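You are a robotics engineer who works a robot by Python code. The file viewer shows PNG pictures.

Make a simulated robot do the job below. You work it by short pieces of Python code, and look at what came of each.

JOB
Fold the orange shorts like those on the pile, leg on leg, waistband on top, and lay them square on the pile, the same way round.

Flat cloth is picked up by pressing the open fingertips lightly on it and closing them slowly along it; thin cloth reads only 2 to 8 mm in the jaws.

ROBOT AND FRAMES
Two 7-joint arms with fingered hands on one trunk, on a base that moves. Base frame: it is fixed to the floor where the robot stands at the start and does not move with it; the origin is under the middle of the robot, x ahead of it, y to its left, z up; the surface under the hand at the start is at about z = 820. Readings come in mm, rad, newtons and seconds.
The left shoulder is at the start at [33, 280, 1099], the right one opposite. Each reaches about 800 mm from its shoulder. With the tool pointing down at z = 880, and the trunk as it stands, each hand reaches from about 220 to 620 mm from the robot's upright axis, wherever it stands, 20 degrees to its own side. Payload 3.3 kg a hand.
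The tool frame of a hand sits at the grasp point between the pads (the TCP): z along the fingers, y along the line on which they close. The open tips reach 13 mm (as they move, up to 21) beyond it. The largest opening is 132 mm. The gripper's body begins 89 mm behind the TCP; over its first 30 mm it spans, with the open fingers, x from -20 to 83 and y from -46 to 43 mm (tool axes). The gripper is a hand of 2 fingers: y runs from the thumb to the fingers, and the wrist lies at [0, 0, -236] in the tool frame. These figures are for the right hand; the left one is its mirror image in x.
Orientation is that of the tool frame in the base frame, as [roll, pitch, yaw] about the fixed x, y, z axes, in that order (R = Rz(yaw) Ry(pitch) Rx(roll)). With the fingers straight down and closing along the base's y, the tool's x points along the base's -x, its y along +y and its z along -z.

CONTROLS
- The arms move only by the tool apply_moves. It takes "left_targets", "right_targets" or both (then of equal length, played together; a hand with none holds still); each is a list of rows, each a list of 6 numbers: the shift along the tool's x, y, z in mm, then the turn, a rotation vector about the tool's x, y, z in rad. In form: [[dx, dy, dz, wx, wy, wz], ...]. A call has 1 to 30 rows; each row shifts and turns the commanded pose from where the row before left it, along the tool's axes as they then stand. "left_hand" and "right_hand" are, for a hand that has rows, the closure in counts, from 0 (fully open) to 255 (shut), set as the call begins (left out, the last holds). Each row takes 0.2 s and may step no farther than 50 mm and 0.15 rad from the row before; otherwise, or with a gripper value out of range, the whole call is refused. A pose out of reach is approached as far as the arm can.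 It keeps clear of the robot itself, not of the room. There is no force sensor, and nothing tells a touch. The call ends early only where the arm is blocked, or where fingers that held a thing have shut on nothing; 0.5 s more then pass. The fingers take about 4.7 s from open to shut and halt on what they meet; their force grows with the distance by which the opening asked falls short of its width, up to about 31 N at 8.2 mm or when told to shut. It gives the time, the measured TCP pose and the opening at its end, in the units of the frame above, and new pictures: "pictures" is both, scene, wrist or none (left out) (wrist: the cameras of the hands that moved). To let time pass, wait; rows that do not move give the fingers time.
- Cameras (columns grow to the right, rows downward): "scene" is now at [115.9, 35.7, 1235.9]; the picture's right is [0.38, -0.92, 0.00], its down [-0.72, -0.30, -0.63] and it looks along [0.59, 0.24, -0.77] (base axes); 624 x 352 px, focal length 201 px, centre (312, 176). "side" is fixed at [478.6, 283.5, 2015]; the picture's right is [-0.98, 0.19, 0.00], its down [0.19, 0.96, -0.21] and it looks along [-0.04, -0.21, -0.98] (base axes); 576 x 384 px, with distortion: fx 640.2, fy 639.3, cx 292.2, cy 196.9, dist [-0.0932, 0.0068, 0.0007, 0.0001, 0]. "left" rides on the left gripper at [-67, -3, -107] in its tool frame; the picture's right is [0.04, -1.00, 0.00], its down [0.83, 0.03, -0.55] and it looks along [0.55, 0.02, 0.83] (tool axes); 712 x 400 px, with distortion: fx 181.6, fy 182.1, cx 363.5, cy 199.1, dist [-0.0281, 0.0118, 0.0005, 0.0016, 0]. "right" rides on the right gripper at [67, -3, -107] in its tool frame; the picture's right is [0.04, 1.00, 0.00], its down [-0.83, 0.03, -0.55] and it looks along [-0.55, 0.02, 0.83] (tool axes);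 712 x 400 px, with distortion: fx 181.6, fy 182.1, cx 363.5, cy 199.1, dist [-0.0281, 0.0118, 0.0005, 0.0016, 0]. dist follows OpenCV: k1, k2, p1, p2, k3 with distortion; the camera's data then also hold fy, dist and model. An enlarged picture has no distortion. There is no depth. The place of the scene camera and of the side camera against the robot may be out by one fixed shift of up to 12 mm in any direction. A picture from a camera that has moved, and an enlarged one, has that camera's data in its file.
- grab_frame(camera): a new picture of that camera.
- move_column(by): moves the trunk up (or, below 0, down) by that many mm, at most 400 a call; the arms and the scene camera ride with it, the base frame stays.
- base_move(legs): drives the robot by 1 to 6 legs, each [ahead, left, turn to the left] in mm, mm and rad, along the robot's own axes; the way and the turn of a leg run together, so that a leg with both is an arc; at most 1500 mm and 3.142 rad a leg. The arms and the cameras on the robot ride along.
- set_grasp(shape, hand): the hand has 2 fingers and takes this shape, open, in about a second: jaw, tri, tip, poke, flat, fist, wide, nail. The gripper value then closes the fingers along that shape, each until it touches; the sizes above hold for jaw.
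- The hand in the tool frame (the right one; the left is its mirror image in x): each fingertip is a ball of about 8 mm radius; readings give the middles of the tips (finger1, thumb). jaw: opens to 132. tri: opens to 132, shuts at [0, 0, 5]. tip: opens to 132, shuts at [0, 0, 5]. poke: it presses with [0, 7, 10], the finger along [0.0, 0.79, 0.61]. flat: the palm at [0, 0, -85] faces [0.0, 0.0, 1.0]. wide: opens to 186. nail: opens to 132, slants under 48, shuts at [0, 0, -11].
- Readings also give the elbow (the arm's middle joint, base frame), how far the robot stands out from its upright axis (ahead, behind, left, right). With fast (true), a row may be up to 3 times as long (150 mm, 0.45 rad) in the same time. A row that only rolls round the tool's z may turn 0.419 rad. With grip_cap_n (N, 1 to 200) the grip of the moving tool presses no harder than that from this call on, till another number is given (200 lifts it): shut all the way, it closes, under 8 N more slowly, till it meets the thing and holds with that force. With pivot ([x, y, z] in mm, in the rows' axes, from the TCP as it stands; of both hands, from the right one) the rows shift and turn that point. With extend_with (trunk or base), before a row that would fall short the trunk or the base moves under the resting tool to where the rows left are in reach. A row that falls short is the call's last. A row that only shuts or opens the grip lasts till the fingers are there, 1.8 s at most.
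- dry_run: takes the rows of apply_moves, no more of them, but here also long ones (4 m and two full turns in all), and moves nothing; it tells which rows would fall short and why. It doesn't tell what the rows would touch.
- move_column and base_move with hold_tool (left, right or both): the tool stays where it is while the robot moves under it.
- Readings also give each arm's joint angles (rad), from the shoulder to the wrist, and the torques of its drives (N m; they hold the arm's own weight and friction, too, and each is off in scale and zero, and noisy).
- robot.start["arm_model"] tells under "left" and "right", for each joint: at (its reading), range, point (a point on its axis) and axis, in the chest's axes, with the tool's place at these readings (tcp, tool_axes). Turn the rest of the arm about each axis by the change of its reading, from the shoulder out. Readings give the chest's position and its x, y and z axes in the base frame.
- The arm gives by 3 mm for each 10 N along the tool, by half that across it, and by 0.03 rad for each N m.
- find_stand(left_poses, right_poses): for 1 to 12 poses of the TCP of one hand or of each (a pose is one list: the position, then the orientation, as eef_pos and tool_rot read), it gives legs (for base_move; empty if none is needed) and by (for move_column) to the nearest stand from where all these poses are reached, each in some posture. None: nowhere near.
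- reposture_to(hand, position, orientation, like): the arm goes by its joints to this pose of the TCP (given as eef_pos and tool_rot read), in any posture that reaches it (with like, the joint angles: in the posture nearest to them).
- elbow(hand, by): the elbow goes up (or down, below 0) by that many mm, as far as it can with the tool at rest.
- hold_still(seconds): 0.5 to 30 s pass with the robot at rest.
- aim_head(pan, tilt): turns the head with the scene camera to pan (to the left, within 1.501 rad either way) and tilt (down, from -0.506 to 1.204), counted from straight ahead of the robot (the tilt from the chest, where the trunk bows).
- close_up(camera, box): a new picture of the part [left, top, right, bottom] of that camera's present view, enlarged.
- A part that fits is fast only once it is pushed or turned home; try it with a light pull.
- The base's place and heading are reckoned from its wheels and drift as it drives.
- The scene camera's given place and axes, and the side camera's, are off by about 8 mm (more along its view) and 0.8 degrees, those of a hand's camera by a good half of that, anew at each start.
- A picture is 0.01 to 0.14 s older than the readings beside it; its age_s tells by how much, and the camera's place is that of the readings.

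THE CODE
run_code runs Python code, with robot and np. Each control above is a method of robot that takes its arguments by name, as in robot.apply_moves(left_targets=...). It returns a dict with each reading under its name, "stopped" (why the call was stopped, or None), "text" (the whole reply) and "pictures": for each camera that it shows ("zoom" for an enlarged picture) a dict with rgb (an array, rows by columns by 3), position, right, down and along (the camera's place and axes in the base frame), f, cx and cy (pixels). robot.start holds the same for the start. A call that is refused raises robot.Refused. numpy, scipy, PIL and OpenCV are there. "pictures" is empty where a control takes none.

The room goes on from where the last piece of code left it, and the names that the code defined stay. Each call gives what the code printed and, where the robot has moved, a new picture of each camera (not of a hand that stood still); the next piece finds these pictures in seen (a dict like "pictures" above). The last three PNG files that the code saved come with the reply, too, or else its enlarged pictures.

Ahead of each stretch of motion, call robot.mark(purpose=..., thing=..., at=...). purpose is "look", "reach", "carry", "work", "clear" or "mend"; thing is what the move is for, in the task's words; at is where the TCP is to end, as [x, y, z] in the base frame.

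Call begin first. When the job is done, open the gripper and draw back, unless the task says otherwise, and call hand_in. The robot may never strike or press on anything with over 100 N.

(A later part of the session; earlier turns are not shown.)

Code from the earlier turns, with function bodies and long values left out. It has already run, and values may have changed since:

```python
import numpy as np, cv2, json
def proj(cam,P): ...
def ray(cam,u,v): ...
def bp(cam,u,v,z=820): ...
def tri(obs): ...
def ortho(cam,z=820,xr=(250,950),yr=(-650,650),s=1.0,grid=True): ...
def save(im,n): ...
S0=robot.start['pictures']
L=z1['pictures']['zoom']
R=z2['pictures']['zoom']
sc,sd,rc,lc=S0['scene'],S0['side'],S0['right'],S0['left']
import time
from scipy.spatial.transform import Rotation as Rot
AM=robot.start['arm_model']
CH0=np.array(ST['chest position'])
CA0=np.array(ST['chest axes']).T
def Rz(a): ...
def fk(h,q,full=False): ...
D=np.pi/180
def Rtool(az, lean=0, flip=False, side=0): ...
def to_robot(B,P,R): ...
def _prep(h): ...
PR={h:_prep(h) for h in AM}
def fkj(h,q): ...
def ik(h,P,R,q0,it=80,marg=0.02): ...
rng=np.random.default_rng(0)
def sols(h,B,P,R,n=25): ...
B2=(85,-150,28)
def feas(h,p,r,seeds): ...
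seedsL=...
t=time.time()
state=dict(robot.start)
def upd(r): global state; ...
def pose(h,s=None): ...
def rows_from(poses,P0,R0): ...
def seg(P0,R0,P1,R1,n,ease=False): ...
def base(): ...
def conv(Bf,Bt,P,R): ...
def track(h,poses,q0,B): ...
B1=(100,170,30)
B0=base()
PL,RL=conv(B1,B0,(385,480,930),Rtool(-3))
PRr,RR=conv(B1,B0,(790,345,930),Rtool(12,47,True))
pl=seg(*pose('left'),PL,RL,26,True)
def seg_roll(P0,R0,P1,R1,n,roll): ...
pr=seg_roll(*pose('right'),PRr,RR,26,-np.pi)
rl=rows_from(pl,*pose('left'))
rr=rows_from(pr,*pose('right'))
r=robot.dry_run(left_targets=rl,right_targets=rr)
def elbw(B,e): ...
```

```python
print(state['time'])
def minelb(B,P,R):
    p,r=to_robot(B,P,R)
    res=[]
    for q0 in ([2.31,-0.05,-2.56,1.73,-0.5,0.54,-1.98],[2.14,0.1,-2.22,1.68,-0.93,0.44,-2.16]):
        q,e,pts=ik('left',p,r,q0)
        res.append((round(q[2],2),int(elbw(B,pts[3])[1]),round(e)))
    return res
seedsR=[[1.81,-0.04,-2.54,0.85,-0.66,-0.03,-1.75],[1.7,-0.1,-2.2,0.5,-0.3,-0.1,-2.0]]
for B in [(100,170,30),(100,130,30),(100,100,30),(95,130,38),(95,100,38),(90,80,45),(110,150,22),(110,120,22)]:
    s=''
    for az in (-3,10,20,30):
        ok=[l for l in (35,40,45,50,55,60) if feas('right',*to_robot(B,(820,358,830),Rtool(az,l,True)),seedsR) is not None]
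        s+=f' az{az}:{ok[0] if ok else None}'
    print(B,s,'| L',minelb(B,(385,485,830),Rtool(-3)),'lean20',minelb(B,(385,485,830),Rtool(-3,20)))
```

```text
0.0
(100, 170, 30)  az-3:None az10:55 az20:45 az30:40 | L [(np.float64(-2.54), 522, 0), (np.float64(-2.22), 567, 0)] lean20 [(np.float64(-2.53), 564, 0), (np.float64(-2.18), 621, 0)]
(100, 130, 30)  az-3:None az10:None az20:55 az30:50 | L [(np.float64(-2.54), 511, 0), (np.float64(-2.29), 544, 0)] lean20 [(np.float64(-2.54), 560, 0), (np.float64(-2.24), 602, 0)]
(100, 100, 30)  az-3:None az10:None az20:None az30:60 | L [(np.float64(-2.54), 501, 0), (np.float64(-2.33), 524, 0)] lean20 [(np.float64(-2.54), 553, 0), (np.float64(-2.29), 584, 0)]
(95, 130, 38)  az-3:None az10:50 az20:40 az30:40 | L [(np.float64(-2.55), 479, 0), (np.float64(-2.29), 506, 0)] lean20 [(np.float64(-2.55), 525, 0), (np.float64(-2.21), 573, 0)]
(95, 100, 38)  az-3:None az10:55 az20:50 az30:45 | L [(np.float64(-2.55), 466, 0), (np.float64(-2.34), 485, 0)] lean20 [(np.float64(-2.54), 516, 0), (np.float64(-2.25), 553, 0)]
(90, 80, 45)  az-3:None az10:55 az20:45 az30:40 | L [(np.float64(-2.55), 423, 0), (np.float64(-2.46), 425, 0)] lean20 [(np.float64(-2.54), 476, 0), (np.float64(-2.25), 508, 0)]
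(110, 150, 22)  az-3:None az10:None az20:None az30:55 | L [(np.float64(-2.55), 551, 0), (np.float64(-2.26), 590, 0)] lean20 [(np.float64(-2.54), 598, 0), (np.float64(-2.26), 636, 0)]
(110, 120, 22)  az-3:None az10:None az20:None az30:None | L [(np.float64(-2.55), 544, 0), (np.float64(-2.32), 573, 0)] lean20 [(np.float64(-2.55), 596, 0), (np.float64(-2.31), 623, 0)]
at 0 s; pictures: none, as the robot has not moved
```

```python
B1=(105,165,36)
print([ (l,feas('right',*to_robot(B1,(822,353,828),Rtool(12,l,True)),seedsR)) for l in (44,48)], minelb(B1,(383,483,828),Rtool(-3)))
B0=base()
PL,RL=conv(B1,B0,(383,470,940),Rtool(-3))
PRr,RR=conv(B1,B0,(790,340,945),Rtool(12,48,True))
pl=seg(*pose('left'),PL,RL,24,True)
pr=seg_roll(*pose('right'),PRr,RR,24,-np.pi)
rl=rows_from(pl,*pose('left'));rr=rows_from(pr,*pose('right'))
print(max(np.linalg.norm(x[3:]) for x in rr))
d=robot.dry_run(left_targets=rl,right_targets=rr);print(d['text'])
def show(r,keys=None):
    for k in ['time','stopped','left_eef_pos','left_tool_rot','left_width','left_fingertips','left_joint angles','left_joint torques','left_elbow','right_eef_pos','right_tool_rot','right_width','right_fingertips','right_joint angles','right_joint torques','right_elbow','robot x, y, heading','stands out','chest position']:
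        if k in r: print(k,r[k])
if 'every row is in reach' in d['text']:
    robot.mark(purpose='reach',thing='left waist corner and left hem corner of the orange shorts',at=[822,353,828])
    r=upd(robot.apply_moves(left_targets=rl,right_targets=rr,left_hand=160,right_hand=160))
    print(r['text']);print(PL,PRr)
```

```text
[(44, array([ 1.78707859e+00, -3.25719328e-02, -2.53997592e+00,  7.74691011e-01,
       -7.81318098e-01,  1.52438736e-03, -1.67042155e+00])), (48, array([ 1.79421289, -0.02084954, -2.53487703,  0.86305737, -0.7788656 ,
       -0.12708109, -1.62238242]))] [(np.float64(-2.52), 504, 0), (np.float64(-2.22), 544, 0)]
0.11964291553710955
every row is in reach
left fingertips at the last pose, as now bent (base frame): [[449.0, 139.0, 934.0], [355.0, 23.0, 934.0]]
right fingertips at the last pose, as now bent (base frame): [[627.0, -334.0, 940.0], [687.0, -199.0, 941.0]]
time: 5.9
left_eef_pos: [402.2, 81.5, 939.7]
left_tool_rot: [3.142, 0.002, 2.463]
left_width: 49.5
left_shape: jaw
left_fingertips: [[-0.5, 32.4, 5.7], [-0.7, -32.6, 4.7]]
left_joint angles: [2.395, -0.028, -2.164, 1.564, -0.955, 0.763, -2.218]
left_joint torques: [12.92, 3.57, 4.14, -2.96, 0.02, -0.18, 0.11]
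left_elbow: [254.0, 249.0, 1288.0]
right_eef_pos: [655.5, -264.7, 944.6]
right_tool_rot: [-3.136, -0.841, -0.424]
right_width: 49.9
right_shape: jaw
right_fingertips: [[0.2, 33.5, 5.6], [0.1, -34.1, 3.9]]
right_joint angles: [2.079, 0.148, -2.238, 1.225, -1.079, -0.232, -1.644]
right_joint torques: [16.11, 0.73, 3.09, -2.69, 0.14, -0.55, -0.04]
right_elbow: [303.0, -301.0, 1209.0]
left joints allow a turn about the tool's z of: [1.047, -5.411]
right joints allow a turn about the tool's z of: [6.283, -1.396]
trunk travel left (down, up): [-381.0, 380.0]
robot x, y, heading: [-1.2, -0.6, -0.002]
stands out: [690.0, 280.0, 340.0, 380.0]
chest position: [17.2, -0.2, 1103.1]
chest axes: [[0.9979, 0.0, -0.0647], [0.0, 1.0, 0.0002], [0.0647, -0.0002, 0.9979]]
head pan, tilt: [0.391, 0.883]
[403.14710968  81.93735454 940.        ] [ 655.31563672 -262.96847894  945.        ]
at 6 s; pictures: scene, right, left, side
```

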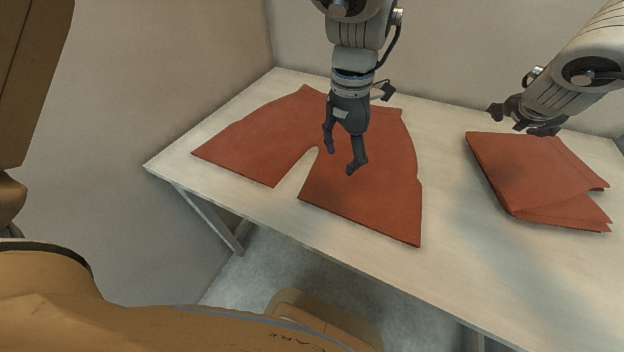

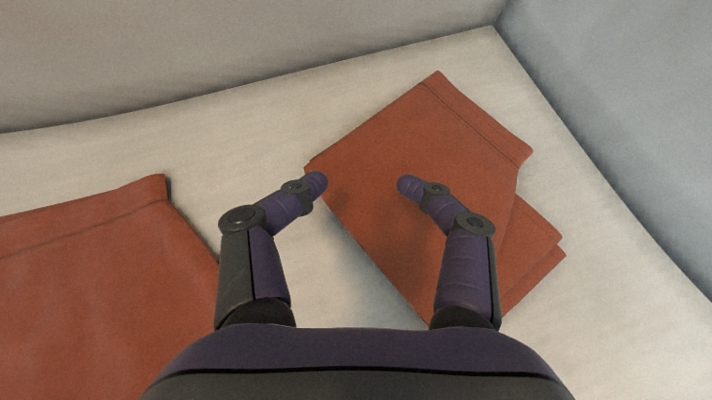

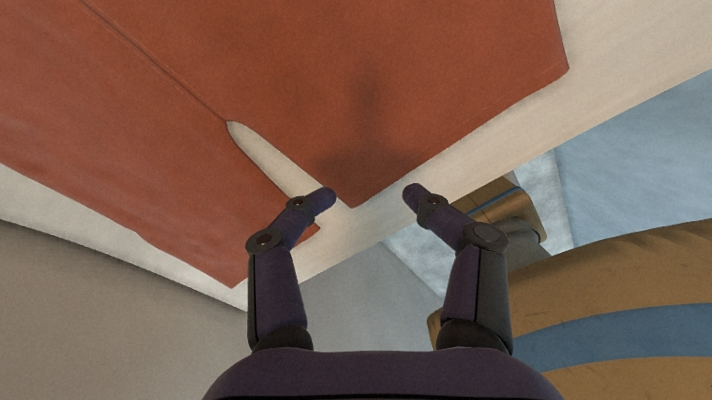

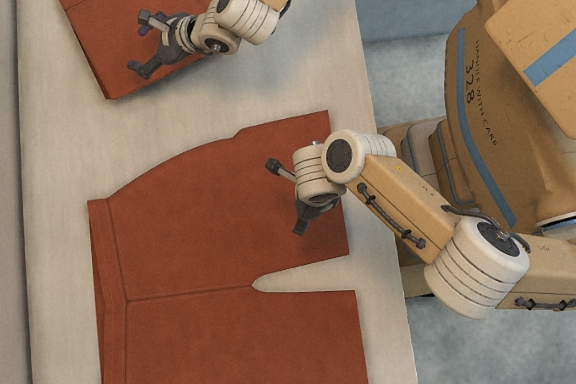

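```python
S1=dict(seen)
def zoom(cam,box,name=None):
    z=robot.close_up(camera=cam,box=box)['pictures']['zoom']
    if name: save(z['rgb'],name)
    return z
Zp_sc=zoom('scene',[455,120,624,245],'a.png')
Zp_r=zoom('right',[280,60,600,330],'b.png')
Zc=zoom('left',[400,160,712,360],'c.png')
```

```text
at 6 s; pictures: a.png, b.png, c.png
```

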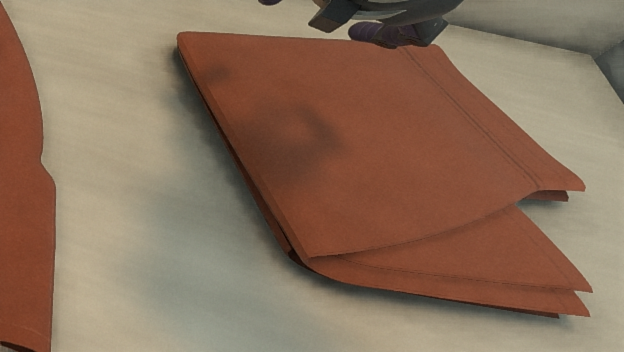

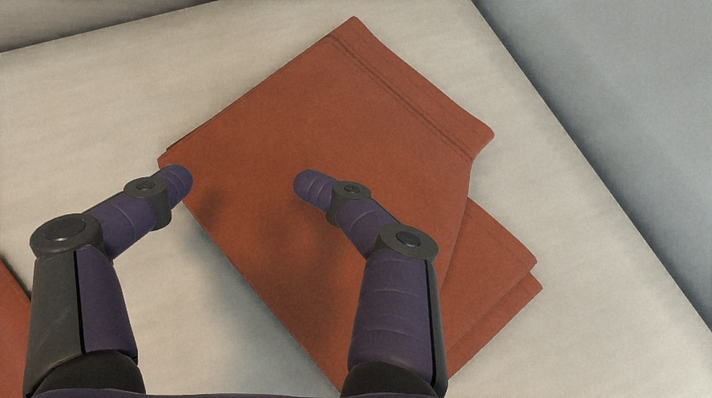

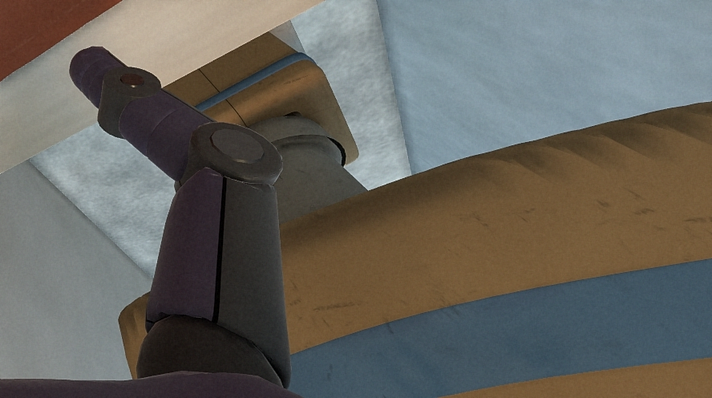

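```python
print('chest corner',tri([(Zc,120,318),(L,230,255)]))
for x in (100,120,140): 
    for u,v in [(290,220),(380,186),(560,130),(700,103)]:
        d=ray(Zc,u,v);print((Zc['position']+d*(x-Zc['position'][0])/d[0]).round(),end=' ')
    print()
print('pile waist outer',tri([(Zp_r,494,136),(Zp_sc,585,189),(S0['right'],206.8,234.5)]))
print('pile hem outer top',tri([(Zp_r,537,262),(Zp_sc,593,292),(S0['right'],202.3,205.8)]))
print('pile hem outer low',tri([(Zp_r,542,289),(Zp_sc,590,316),(S0['right'],202,198.8)]))
print('pile fold centre',tri([(Zp_r,158,160),(Zp_sc,179,34),(S0['side'],112,98)]))
print('pile fold outer',tri([(Zp_sc,309,257),(S0['side'],235,34)]))
print('shorts waist R',tri([(S1['right'],164,174),(S0['side'],87.5,200),(S0['right'],352,270)]))
print('crotch',tri([(S1['left'],227,121),(S0['side'],252,285),(S0['right'],424.5,211)]))
print('hemR inner',tri([(S1['left'],352,208),(S0['left'],424,98),(S0['right'],432,147)]))
print('hemR outer',tri([(S1['left'],569,68),(S0['left'],576,101),(S0['right'],312,136)]))
print('table far right',tri([(S1['right'],493,26),(S0['right'],199,278)]))
save(ortho(S1['right'],z=850,xr=(420,920),yr=(-620,-150),s=1.6),'a.png')
save(ortho(Zp_sc,z=850,xr=(420,920),yr=(-620,-150),s=1.6),'b.png')
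save(ortho(S1['left'],z=822,xr=(200,700),yr=(-200,650),s=1.2),'c.png')
```

```text
chest corner (array([ 73.17347595, 201.29398406, 884.08746738]), [0.9462931632978373, 0.9462931632977588])
[100.  25. 869.] [100. -39. 869.] [ 100. -133.  876.] [ 100. -179.  888.] 
[120.  26. 879.] [120. -34. 879.] [ 120. -123.  886.] [ 120. -167.  897.] 
[140.  26. 889.] [140. -30. 889.] [ 140. -113.  896.] [ 140. -155.  906.] 
pile waist outer (array([ 645.52337092, -504.83060358,  846.12876912]), [11.237514199628361, 6.1809215398629105, 17.240927381274474])
pile hem outer top (array([ 535.93726206, -475.65589411,  839.048722  ]), [11.908367252451377, 5.3332004268988955, 17.187611191173442])
pile hem outer low (array([ 514.67672933, -470.0345059 ,  834.67487041]), [11.928606014857552, 5.226133395485162, 17.130373162671653])
pile fold centre (array([ 739.23267405, -216.85363692,  851.29698897]), [3.9199623242141377, 8.935507580430645, 5.565311251695492])
pile fold outer (array([ 481.84325851, -295.28638808,  851.9927679 ]), [11.41351954198147, 11.413519541981374])
shorts waist R (array([816.1751648 , -32.22566682, 825.91076194]), [1.7142533373779145, 3.9570802100699725, 4.783545440159367])
crotch (array([531.50946704, 183.44245362, 820.27782727]), [3.5755500102714572, 3.65259210069481, 0.10675051650445375])
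hemR inner (array([341.41440596, 156.85710671, 825.62655275]), [0.5487305372652074, 0.6072712597836377, 0.5549181802158107])
hemR outer (array([ 327.37747224, -120.63159132,  831.06231147]), [1.6291516717897794, 2.1609039523251963, 1.1674744013866676])
table far right (array([ 911.50873143, -652.48443049,  817.10793756]), [0.5162173114882596, 0.5162173114882208])
at 6 s; pictures: a.png, b.png, c.png
```

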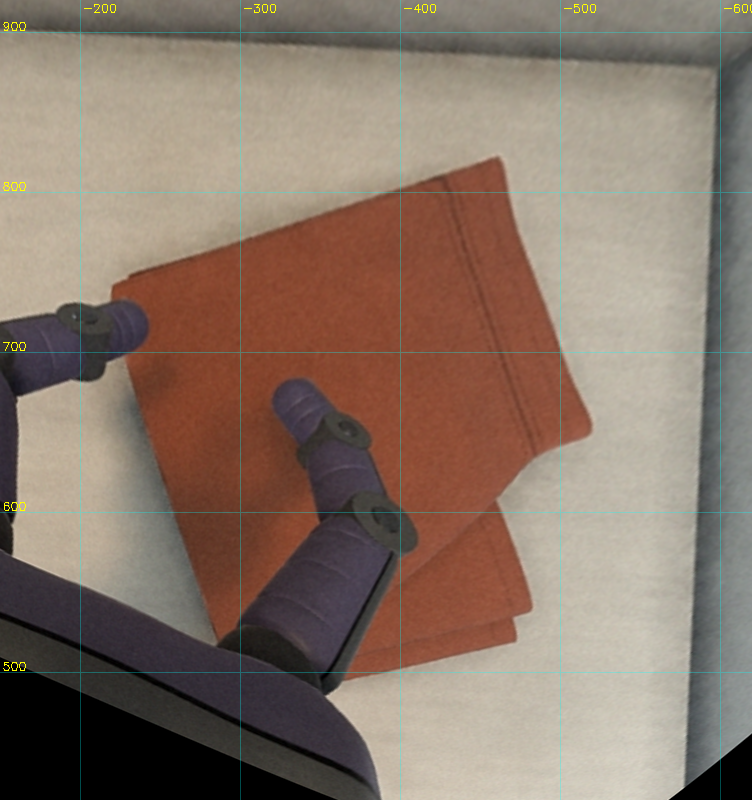

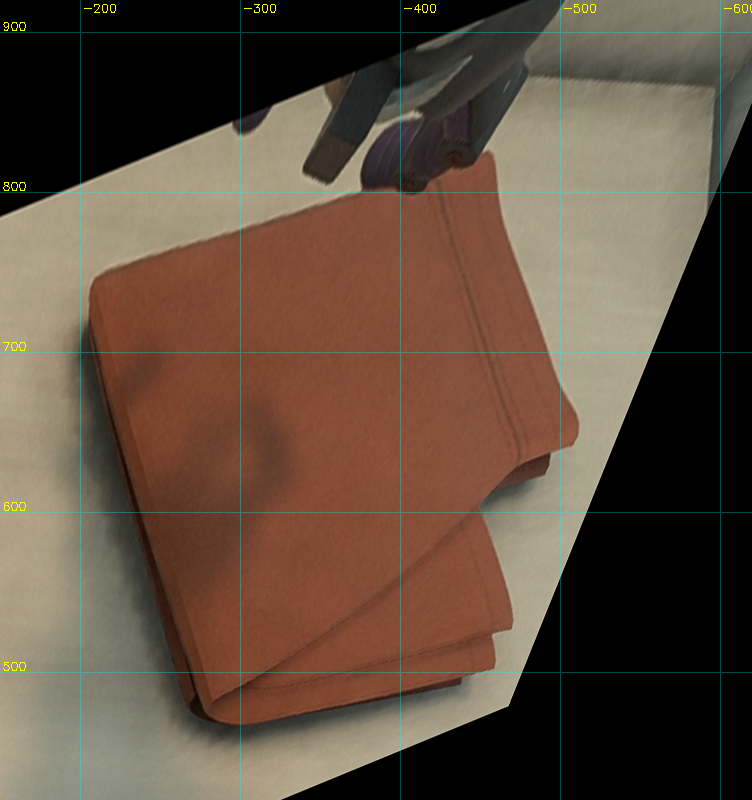

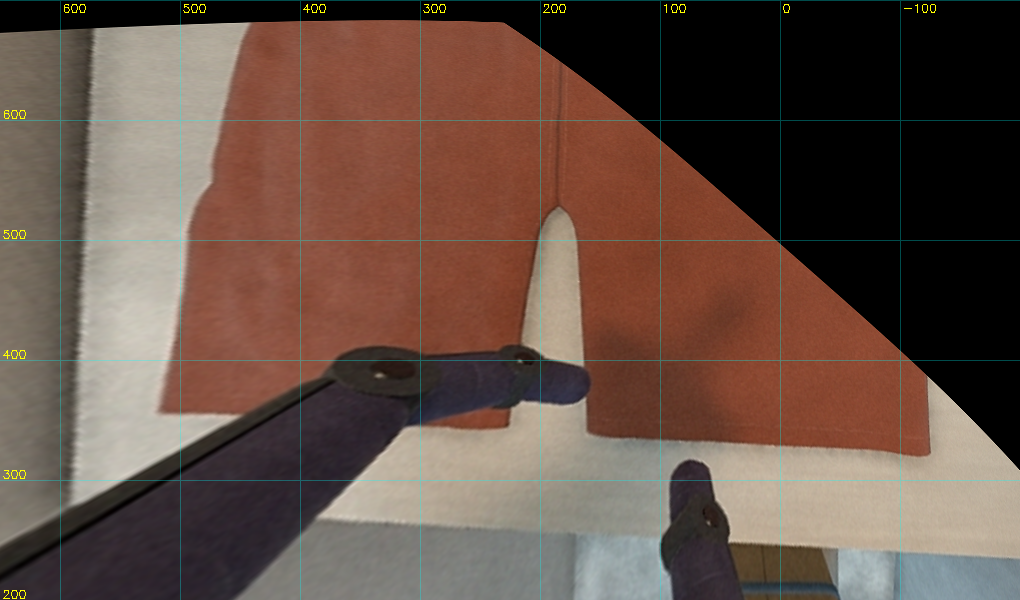

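```python
robot.mark(purpose='reach',thing='left waist corner and left hem corner of the orange shorts',at=[790,340,945])
r=upd(robot.base_move(legs=[[105,126,36*D]]))
show(r)
```

```text
time 8.1
stopped None
left_eef_pos [336.1, 451.9, 939.9]
left_tool_rot [-3.142, 0.002, 3.095]
left_width 49.5
left_fingertips [[-0.5, 32.4, 5.7], [-0.7, -32.6, 4.7]]
left_joint angles [2.395, -0.028, -2.162, 1.564, -0.955, 0.761, -2.217]
left_joint torques [11.85, 3.1, 3.62, -3.39, -0.03, -0.09, 0.02]
left_elbow [118.0, 499.0, 1288.0]
right_eef_pos [744.9, 322.7, 945.3]
right_tool_rot [-3.136, -0.841, 0.208]
right_width 49.9
right_fingertips [[0.2, 33.5, 5.6], [0.1, -34.1, 3.9]]
right_joint angles [2.079, 0.148, -2.238, 1.229, -1.08, -0.232, -1.642]
right_joint torques [15.53, 0.53, 2.58, -3.06, 0.22, -0.47, -0.1]
right_elbow [483.0, 85.0, 1209.0]
robot x, y, heading [59.3, 150.4, 0.631]
stands out [690.0, 310.0, 340.0, 380.0]
chest position [74.1, 158.5, 1103.1]
at 8 s; pictures: scene, right, left, side
```

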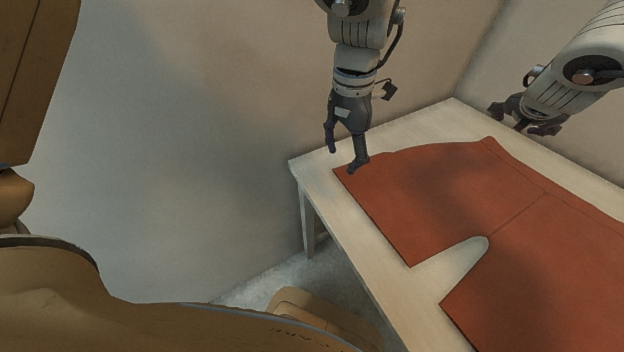

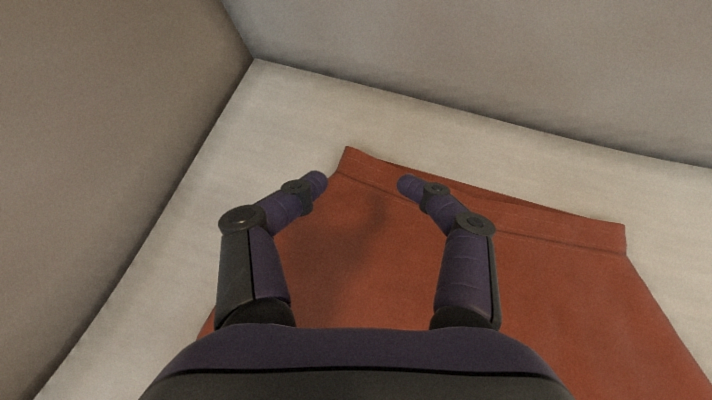

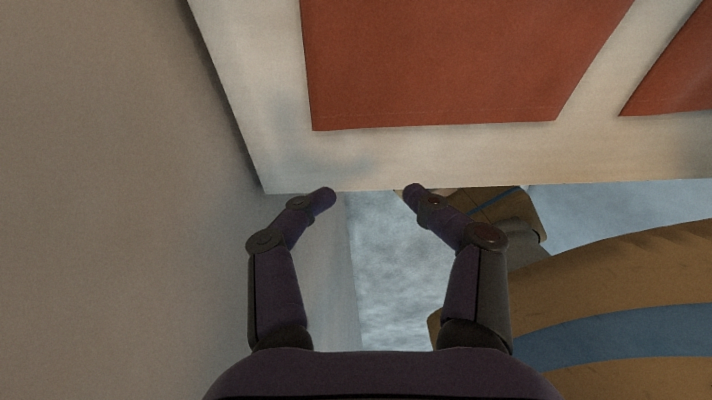

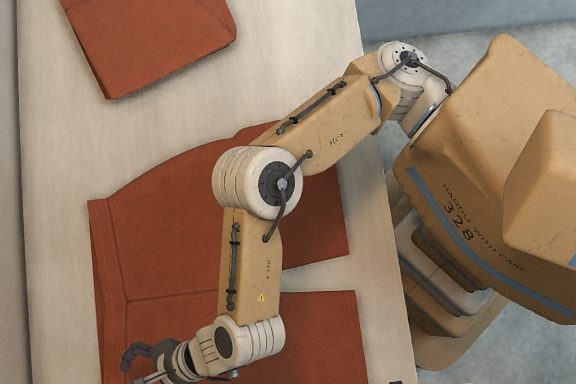

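```python
S2=dict(seen)
print('wall',[bp(S2['left'],u,v,0).round() for u,v in [(346,197),(352,270),(358,340)]],'table corner',bp(S2['left'],263,194).round(),'far left',bp(S2['right'],254,58).round())
print('WL',bp(S2['right'],346,146,828).round(),tri([(S2['right'],346,146),(S2['scene'],490,136),(S0['scene'],305.5,84)]))
print('WR',tri([(S2['right'],625,224),(S1['right'],164,174)]))
print('HLo',tri([(S2['left'],312.5,131),(S0['left'],236,95),(S1['left'],233,288)]))
print('HLi',tri([(S2['left'],555,120),(S0['left'],388,97),(S1['left'],319,229)]))
print('TNL',tri([(S2['left'],263,194),(S0['left'],211,141),(S0['right'],640,124)]))
Zw=zoom('right',[290,110,470,230],'a.png')
Zh=zoom('left',[240,60,440,200],'b.png')
B1=(105,160,36.15)
PLn,RLn=conv(base(),B1,*pose('left'))
for x in track('left',seg(PLn,RLn,(383,483,828),Rtool(-3),4),state['left_joint angles'],B1):print(x,elbw(B1,x[2]))
save(ortho(S2['right'],z=826,xr=(650,950),yr=(-80,480),s=2),'c.png')
```

```text
wall [array([-260.,  624.,    0.]), array([-1069.,   681.,     0.]), array([-2715.,   798.,     0.])] table corner [274. 607. 820.] far left [976. 576. 820.]
WL [844. 370. 828.] (array([836.53276632, 367.35861517, 845.06634909]), [2.481127410759189, 6.275648683852454, 6.231406629638823])
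WR (array([822.62068391, -30.62896077, 825.43040706]), [3.2148099144714535, 3.2148099144719096])
HLo (array([357.12649515, 509.15964237, 823.6198874 ]), [1.8007557711074953, 3.453749080592491, 2.6597785025044356])
HLi (array([345.23792015, 226.6405022 , 823.99944961]), [2.062284633919039, 2.7974546594265823, 1.635130295996427])
TNL (array([274.74034413, 606.6992869 , 815.45804553]), [3.3593699841364812, 2.7779137379650476, 0.687651018859938])
(array([ 2.33, -0.03, -2.19,  1.56, -0.93,  0.71, -2.22]), np.float64(0.0), array([ 265.,  248., 1273.])) [ 173.  517. 1273.]
(array([ 2.27, -0.03, -2.21,  1.57, -0.91,  0.64, -2.22]), np.float64(0.0), array([ 276.,  249., 1258.])) [ 181.  524. 1258.]
(array([ 2.21, -0.03, -2.24,  1.57, -0.88,  0.57, -2.22]), np.float64(0.0), array([ 286.,  250., 1242.])) [ 188.  531. 1242.]
(array([ 2.14, -0.03, -2.27,  1.56, -0.85,  0.52, -2.23]), np.float64(0.0), array([ 295.,  249., 1225.])) [ 196.  535. 1225.]
at 8 s; pictures: a.png, b.png, c.png
```

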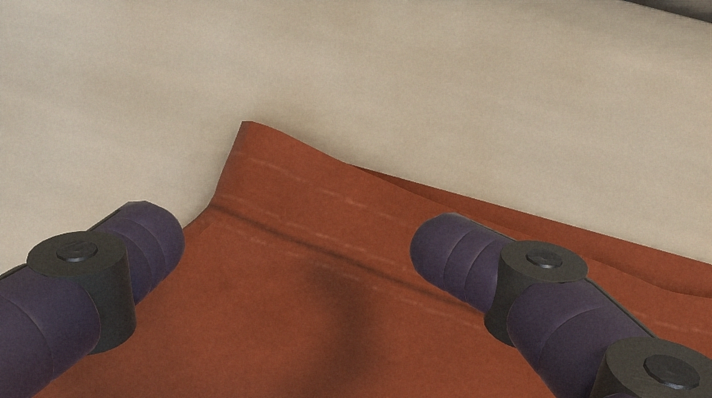

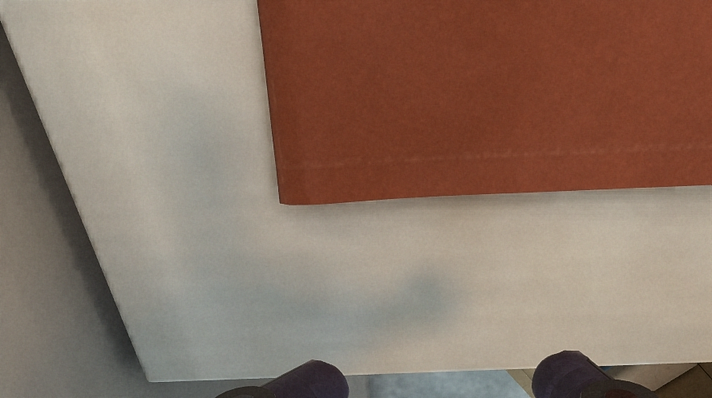

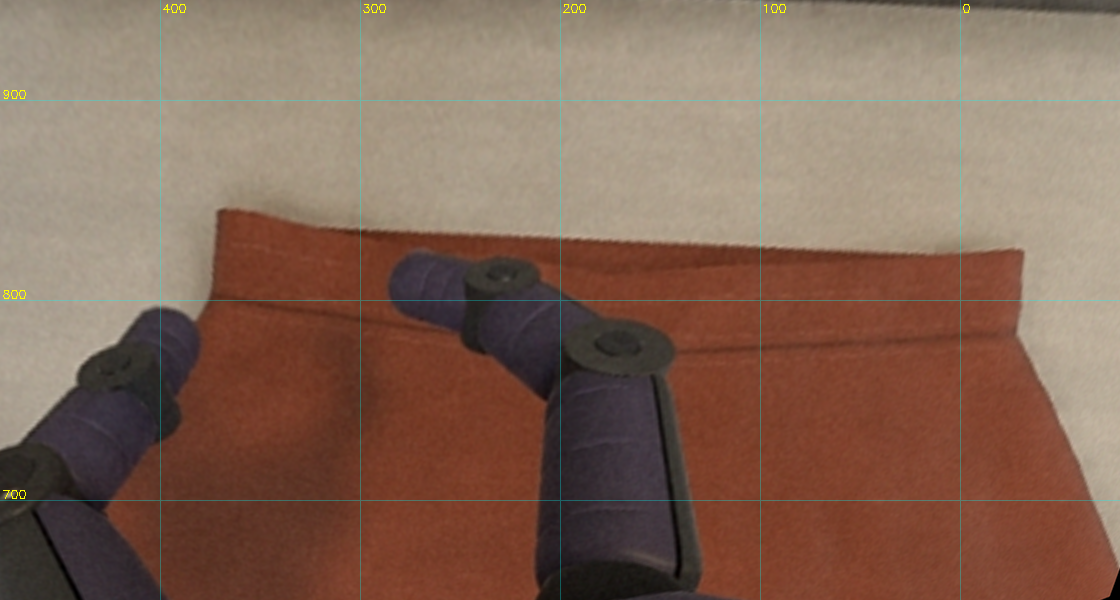

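```python
def leg_to(Bt):
    b=base();th=(Bt[2]-b[2])*D
    d=Rz(-b[2]*D-th/2)[:2,:2]@(np.array(Bt[:2],float)-np.array(b[:2]))
    if abs(th)>1e-4: d*= (th/2)/np.sin(th/2)
    return [float(d[0]),float(d[1]),float(th)]
B1=(106,152,base()[2])
GL=(np.array([379,474,850.]),Rtool(-3)); GR=(np.array([814,340,858.]),Rtool(10,48,True))
print(feas('right',*to_robot(B1,(814,340,828),GR[1]),[state['right_joint angles']]))
r=upd(robot.base_move(legs=[leg_to(B1)]))
print(r['stopped'],base(),r['left_elbow'])
cmd={}
def go(L=None,R=None,lh=None,rh=None,dry=True,frm='meas',**kw):
    a={}
    for h,ps in (('left',L),('right',R)):
        if ps is not None:
            P0,R0=pose(h) if (frm=='meas' or h not in cmd) else cmd[h]
            a[h+'_targets']=rows_from(ps,P0,R0)
    if dry:
        d=robot.dry_run(**a)
        if 'every row is in reach' not in d['text']:
            print('NOT MOVED:',d['text']);return None
    if lh is not None:a['left_hand']=lh
    if rh is not None:a['right_hand']=rh
    r=upd(robot.apply_moves(**a,**kw))
    if L is not None: cmd['left']=L[-1]
    if R is not None: cmd['right']=R[-1]
    return r
def brief(r):
    if r is None: return
    print('t',r['time'],'stopped',r['stopped'])
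    for h in ('left','right'):
        P,R_=pose(h);tips=[(P+R_@np.array(t)).round(1).tolist() for t in state[h+'_fingertips']]
        print(h,P,'err',(P-cmd[h][0]).round(1) if h in cmd else None,'w',state[h+'_width'],'tips',tips,'elbow',state[h+'_elbow'])
        print('    q',state[h+'_joint angles'],'tau',state[h+'_joint torques'],'ft',state[h+'_fingertips'])
if r['stopped'] is None:
    r=go(seg(*pose('left'),*GL,7,True),seg(*pose('right'),*GR,7,True));brief(r)
```

```text
[ 1.755915    0.01285771 -2.34388682  0.84446114 -0.89620012 -0.24409445
 -1.71172918]
None (104.4, 152.6, 36.49741154983344) [165.0, 500.0, 1288.0]
t 11.7 stopped None
left [378.2 474.2 850.5] err [-0.8  0.2  0.5] w 49.5 tips [[380.2, 506.5, 844.8], [377.4, 441.6, 845.8]] elbow [185.0, 529.0, 1240.0]
    q [2.201, 0.003, -2.239, 1.623, -0.878, 0.532, -2.206] tau [13.88, 1.96, 4.4, -2.4, -0.01, -0.13, 0.1] ft [[-0.5, 32.4, 5.7], [-0.7, -32.6, 4.7]]
right [812.5 339.5 858.2] err [-1.5 -0.5  0.2] w 49.9 tips [[822.5, 307.3, 854.6], [809.5, 373.6, 855.6]] elbow [532.0, 117.0, 1131.0]
    q [1.801, 0.072, -2.192, 0.911, -0.995, -0.321, -1.778] tau [17.44, 0.84, 2.55, -2.47, 0.17, -0.52, -0.04] ft [[0.2, 33.5, 5.6], [0.1, -34.1, 3.9]]
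at 12 s; pictures: scene, right, left, side
```

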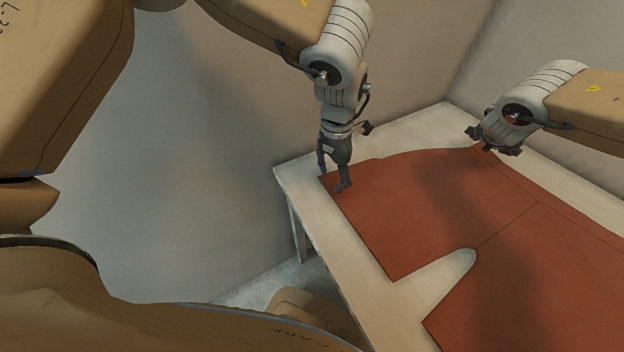

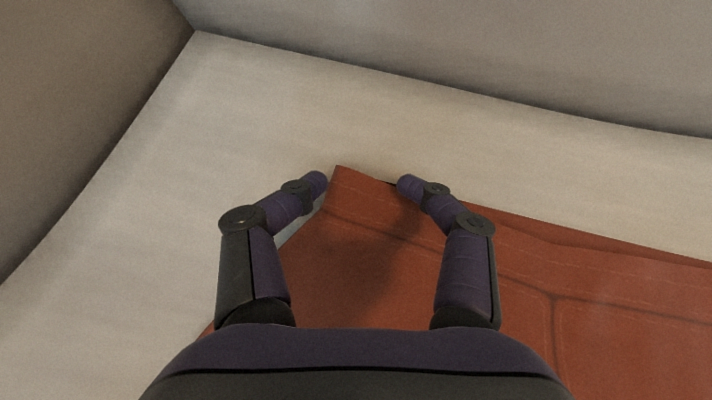

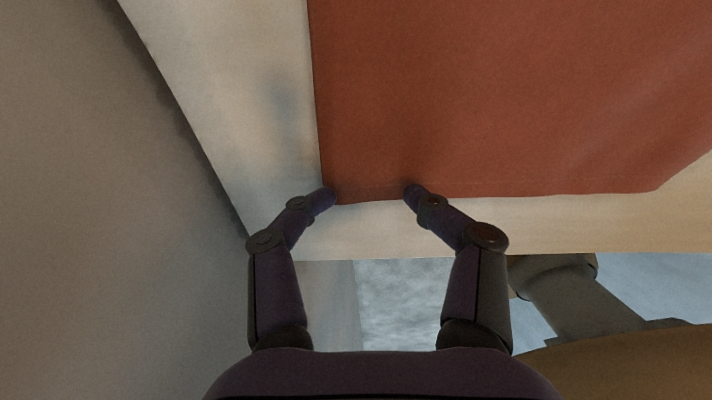

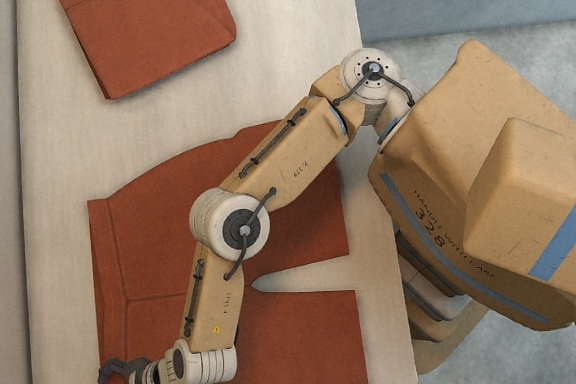

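```python
S3=dict(seen)
def mark_tips(z,h,zs=(822,)):
    im=z['rgb'].copy();P,R_=pose(h)
    for t in state[h+'_fingertips']:
        T=P+R_@np.array(t);u,v=proj(z,T);rad=8*z['f']/((T-z['position'])@z['along'])
        cv2.circle(im,(int(u),int(v)),int(rad),(0,255,0),1)
        for zz in zs:
            u,v=proj(z,[T[0],T[1],zz]);cv2.drawMarker(im,(int(u),int(v)),(0,255,255),0,8,1)
    return im
Zw3=zoom('right',[280,140,460,250]);save(mark_tips(Zw3,'right'),'a.png')
Zh3=zoom('left',[280,140,460,250]);save(mark_tips(Zh3,'left'),'b.png')
Zs3=zoom('scene',[290,120,390,210],'c.png')
print('TFL',tri([(S3['right'],195,29.5),(S2['right'],254,58)]))
print('TNL',tri([(S3['left'],256,260),(S2['left'],263,194)]))
print('WL',tri([(S3['right'],337,165),(Zw,244,121)]))
print('HLo',tri([(S3['left'],327,205),(Zh,280,203)]))
```

```text
TFL (array([981.15874783, 579.82422559, 816.00624954]), [0.48375423392275746, 0.48375423392288086])
TNL (array([271.94734106, 613.59998572, 814.55786008]), [2.5454255047564995, 2.5454255047565435])
WL (array([838.18400541, 367.20030478, 837.45623602]), [0.40110879896672996, 0.4011087989668772])
HLo (array([359.0197272 , 507.38272016, 833.50157142]), [0.7773675638262805, 0.7773675638264969])
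at 12 s; pictures: a.png, b.png, c.png
```

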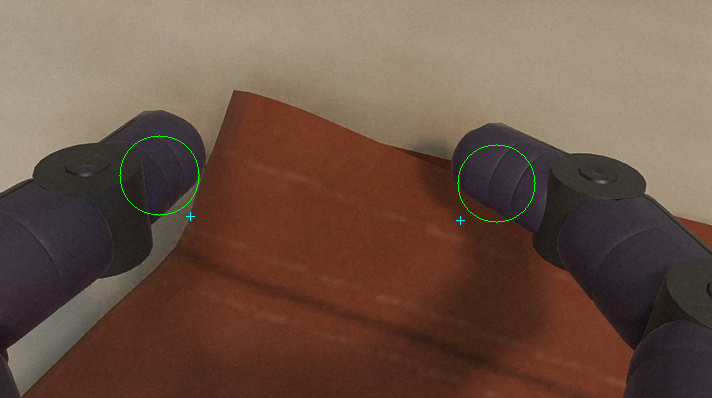

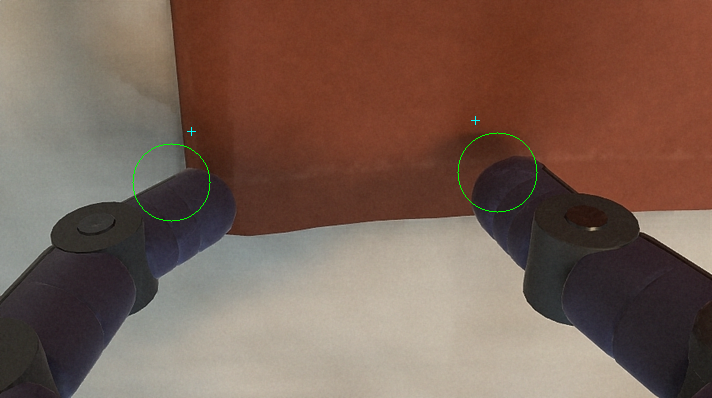

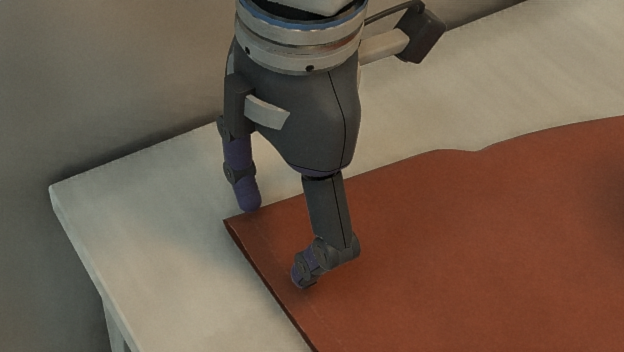

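```python
GL=(np.array([380,477,835.]),Rtool(-3)); GR=(np.array([811,337,833.]),Rtool(10,48,True))
r=go(seg(*cmd['left'],*GL,5),seg(*cmd['right'],*GR,5),frm='cmd');brief(r)
```

```text
t 13.3 stopped None
left [379.6 477.2 836.1] err [-0.4  0.2  1.1] w 49.5 tips [[381.6, 509.5, 830.3], [378.8, 444.6, 831.5]] elbow [190.0, 531.0, 1231.0]
    q [2.164, -0.002, -2.258, 1.607, -0.864, 0.506, -2.217] tau [13.09, 2.49, 3.95, -2.38, -0.12, -0.22, 0.06] ft [[-0.5, 32.4, 5.7], [-0.7, -32.6, 4.7]]
right [809.6 336.  833.5] err [-1.4 -1.   0.5] w 49.9 tips [[819.5, 304.9, 830.4], [806.6, 370.1, 830.9]] elbow [534.0, 116.0, 1118.0]
    q [1.756, 0.077, -2.204, 0.922, -0.963, -0.358, -1.761] tau [16.02, 0.0, 2.2, -2.5, 0.18, -0.17, -0.06] ft [[0.6, 32.3, 5.4], [0.1, -34.1, 3.9]]
at 13 s; pictures: scene, right, left, side
```

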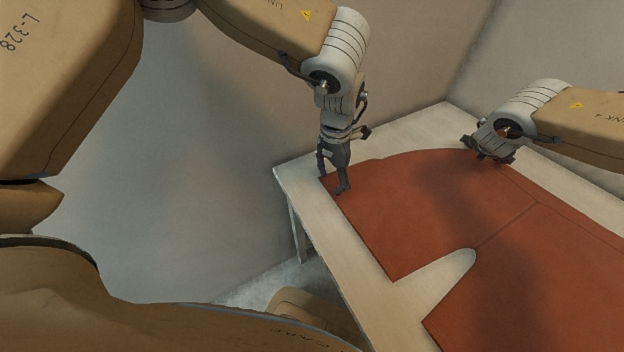

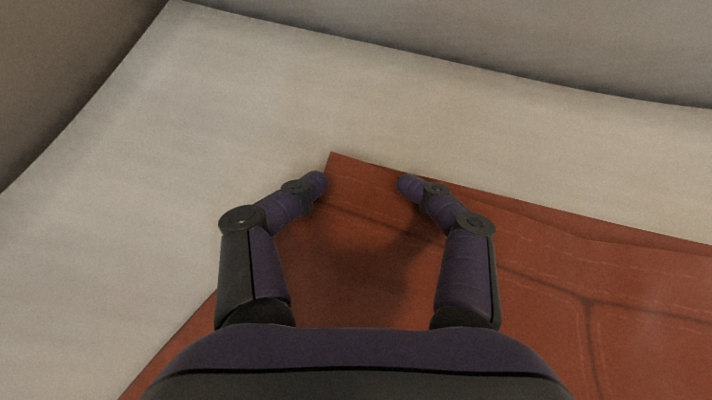

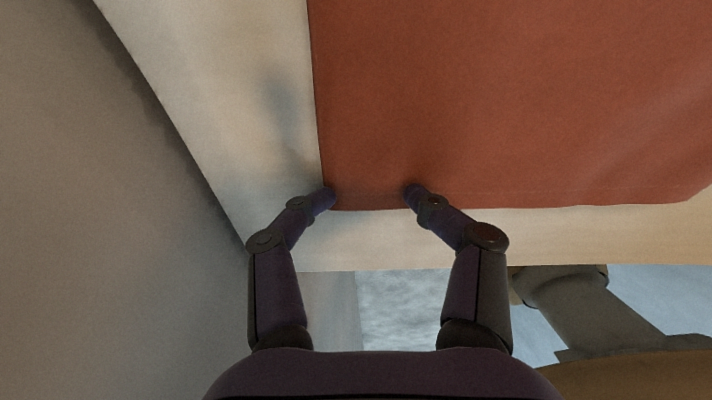

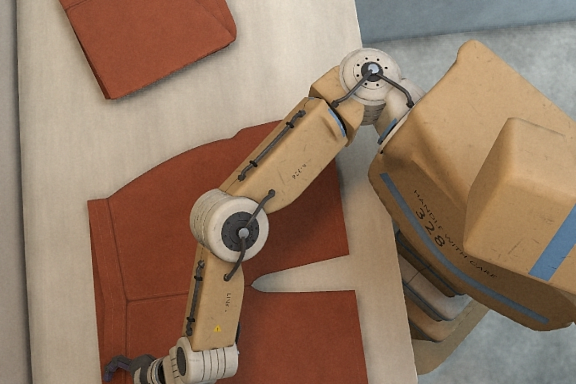

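```python
GL=(np.array([380,477,832.5]),Rtool(-3)); GR=(np.array([811,337,831.]),Rtool(10,48,True))
r=go(seg(*cmd['left'],*GL,2),seg(*cmd['right'],*GR,2),frm='cmd');brief(r)
zoom('right',[280,140,460,250],'a.png');zoom('left',[280,140,460,250],'b.png');zoom('scene',[290,120,390,210],'c.png')
```

```text
t 14.2 stopped None
left [379.7 477.  835.7] err [-0.3  0.   3.2] w 49.5 tips [[382.0, 509.3, 830.0], [378.7, 444.4, 831.0]] elbow [190.0, 531.0, 1230.0]
    q [2.164, -0.002, -2.26, 1.606, -0.862, 0.504, -2.222] tau [10.26, 1.72, 2.95, -1.3, -0.02, -0.17, -0.03] ft [[-0.5, 32.4, 5.7], [-0.7, -32.6, 4.7]]
right [809.6 335.7 832.8] err [-1.4 -1.3  1.8] w 49.9 tips [[819.5, 304.6, 829.7], [806.6, 369.8, 830.2]] elbow [533.0, 117.0, 1116.0]
    q [1.752, 0.073, -2.208, 0.913, -0.96, -0.356, -1.765] tau [14.02, 0.19, 2.17, -2.12, 0.14, 0.21, -0.01] ft [[0.6, 32.3, 5.4], [0.1, -34.1, 3.9]]
at 14 s; pictures: scene, side, a.png, b.png, c.png
```

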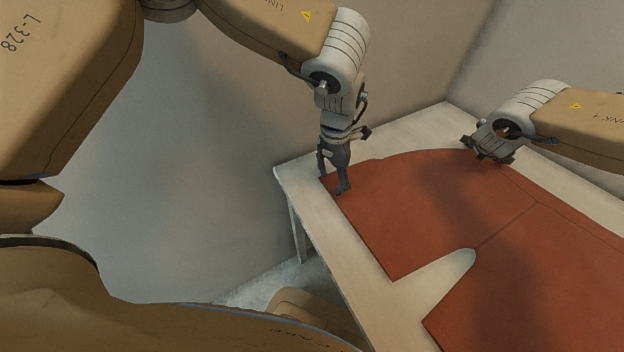

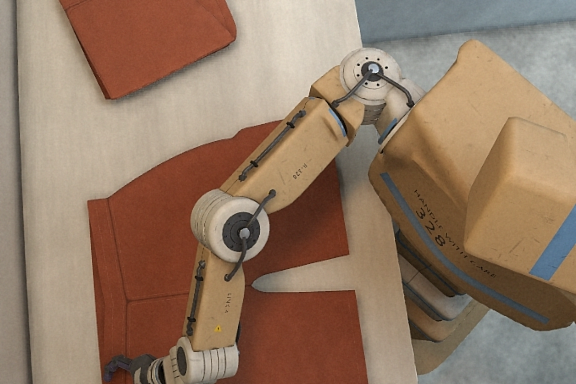

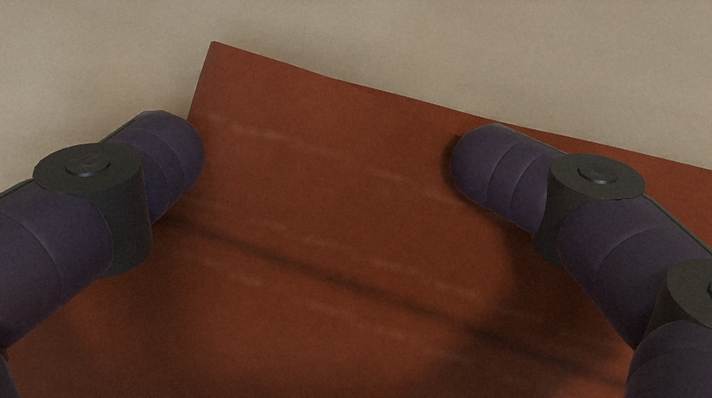

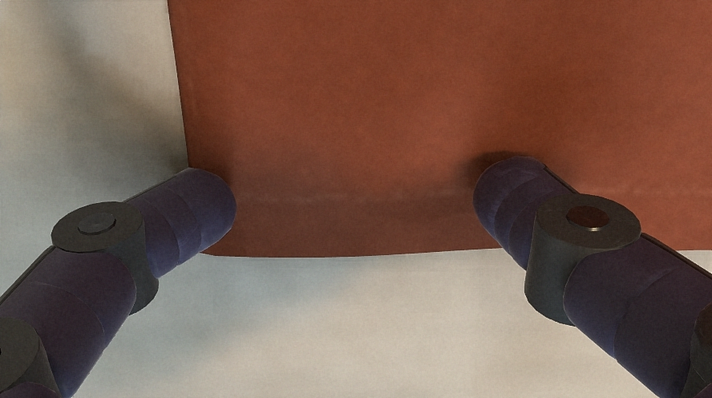

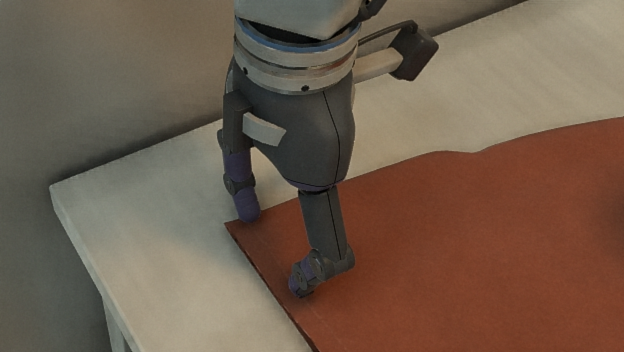

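```python
robot.mark(purpose='reach',thing='left waist corner and left hem corner of the orange shorts',at=[814,317,832])
GL2=(GL[0]+np.array([-1,-20,0.7]),GL[1]); GR2=(GR[0]+np.array([3.5,-19.7,0]),GR[1])
pl=seg(*cmd['left'],*GL2,9)+[GL2]*3; pr=seg(*cmd['right'],*GR2,9)+[GR2]*3
r=go(pl,pr,lh=255,rh=255,frm='cmd');brief(r)
zoom('right',[280,140,460,250],'a.png');zoom('left',[280,140,460,250],'b.png');zoom('scene',[290,120,390,210],'c.png')
```

```text
t 17.1 stopped None
left [379.1 456.8 834.5] err [ 0.1 -0.2  1.3] w 14.0 tips [[379.8, 471.3, 833.8], [379.1, 454.4, 833.8]] elbow [195.0, 523.0, 1230.0]
    q [2.162, -0.031, -2.225, 1.627, -0.871, 0.49, -2.171] tau [12.42, 1.77, 3.21, -1.15, -0.61, 0.1, 0.08] ft [[0.1, 14.5, 0.7], [-0.1, -2.4, 0.7]]
right [812.3 316.9 833.1] err [-2.2 -0.4  2.1] w 4.3 tips [[818.3, 304.9, 830.0], [814.2, 324.6, 830.5]] elbow [545.0, 98.0, 1125.0]
    q [1.78, 0.15, -2.206, 1.038, -0.958, -0.4, -1.737] tau [13.09, 0.93, 1.62, -1.78, -0.31, 0.26, -0.04] ft [[0.2, 12.9, 4.9], [0.2, -7.3, 4.1]]
at 17 s; pictures: scene, right, left, side, a.png, b.png, c.png
```

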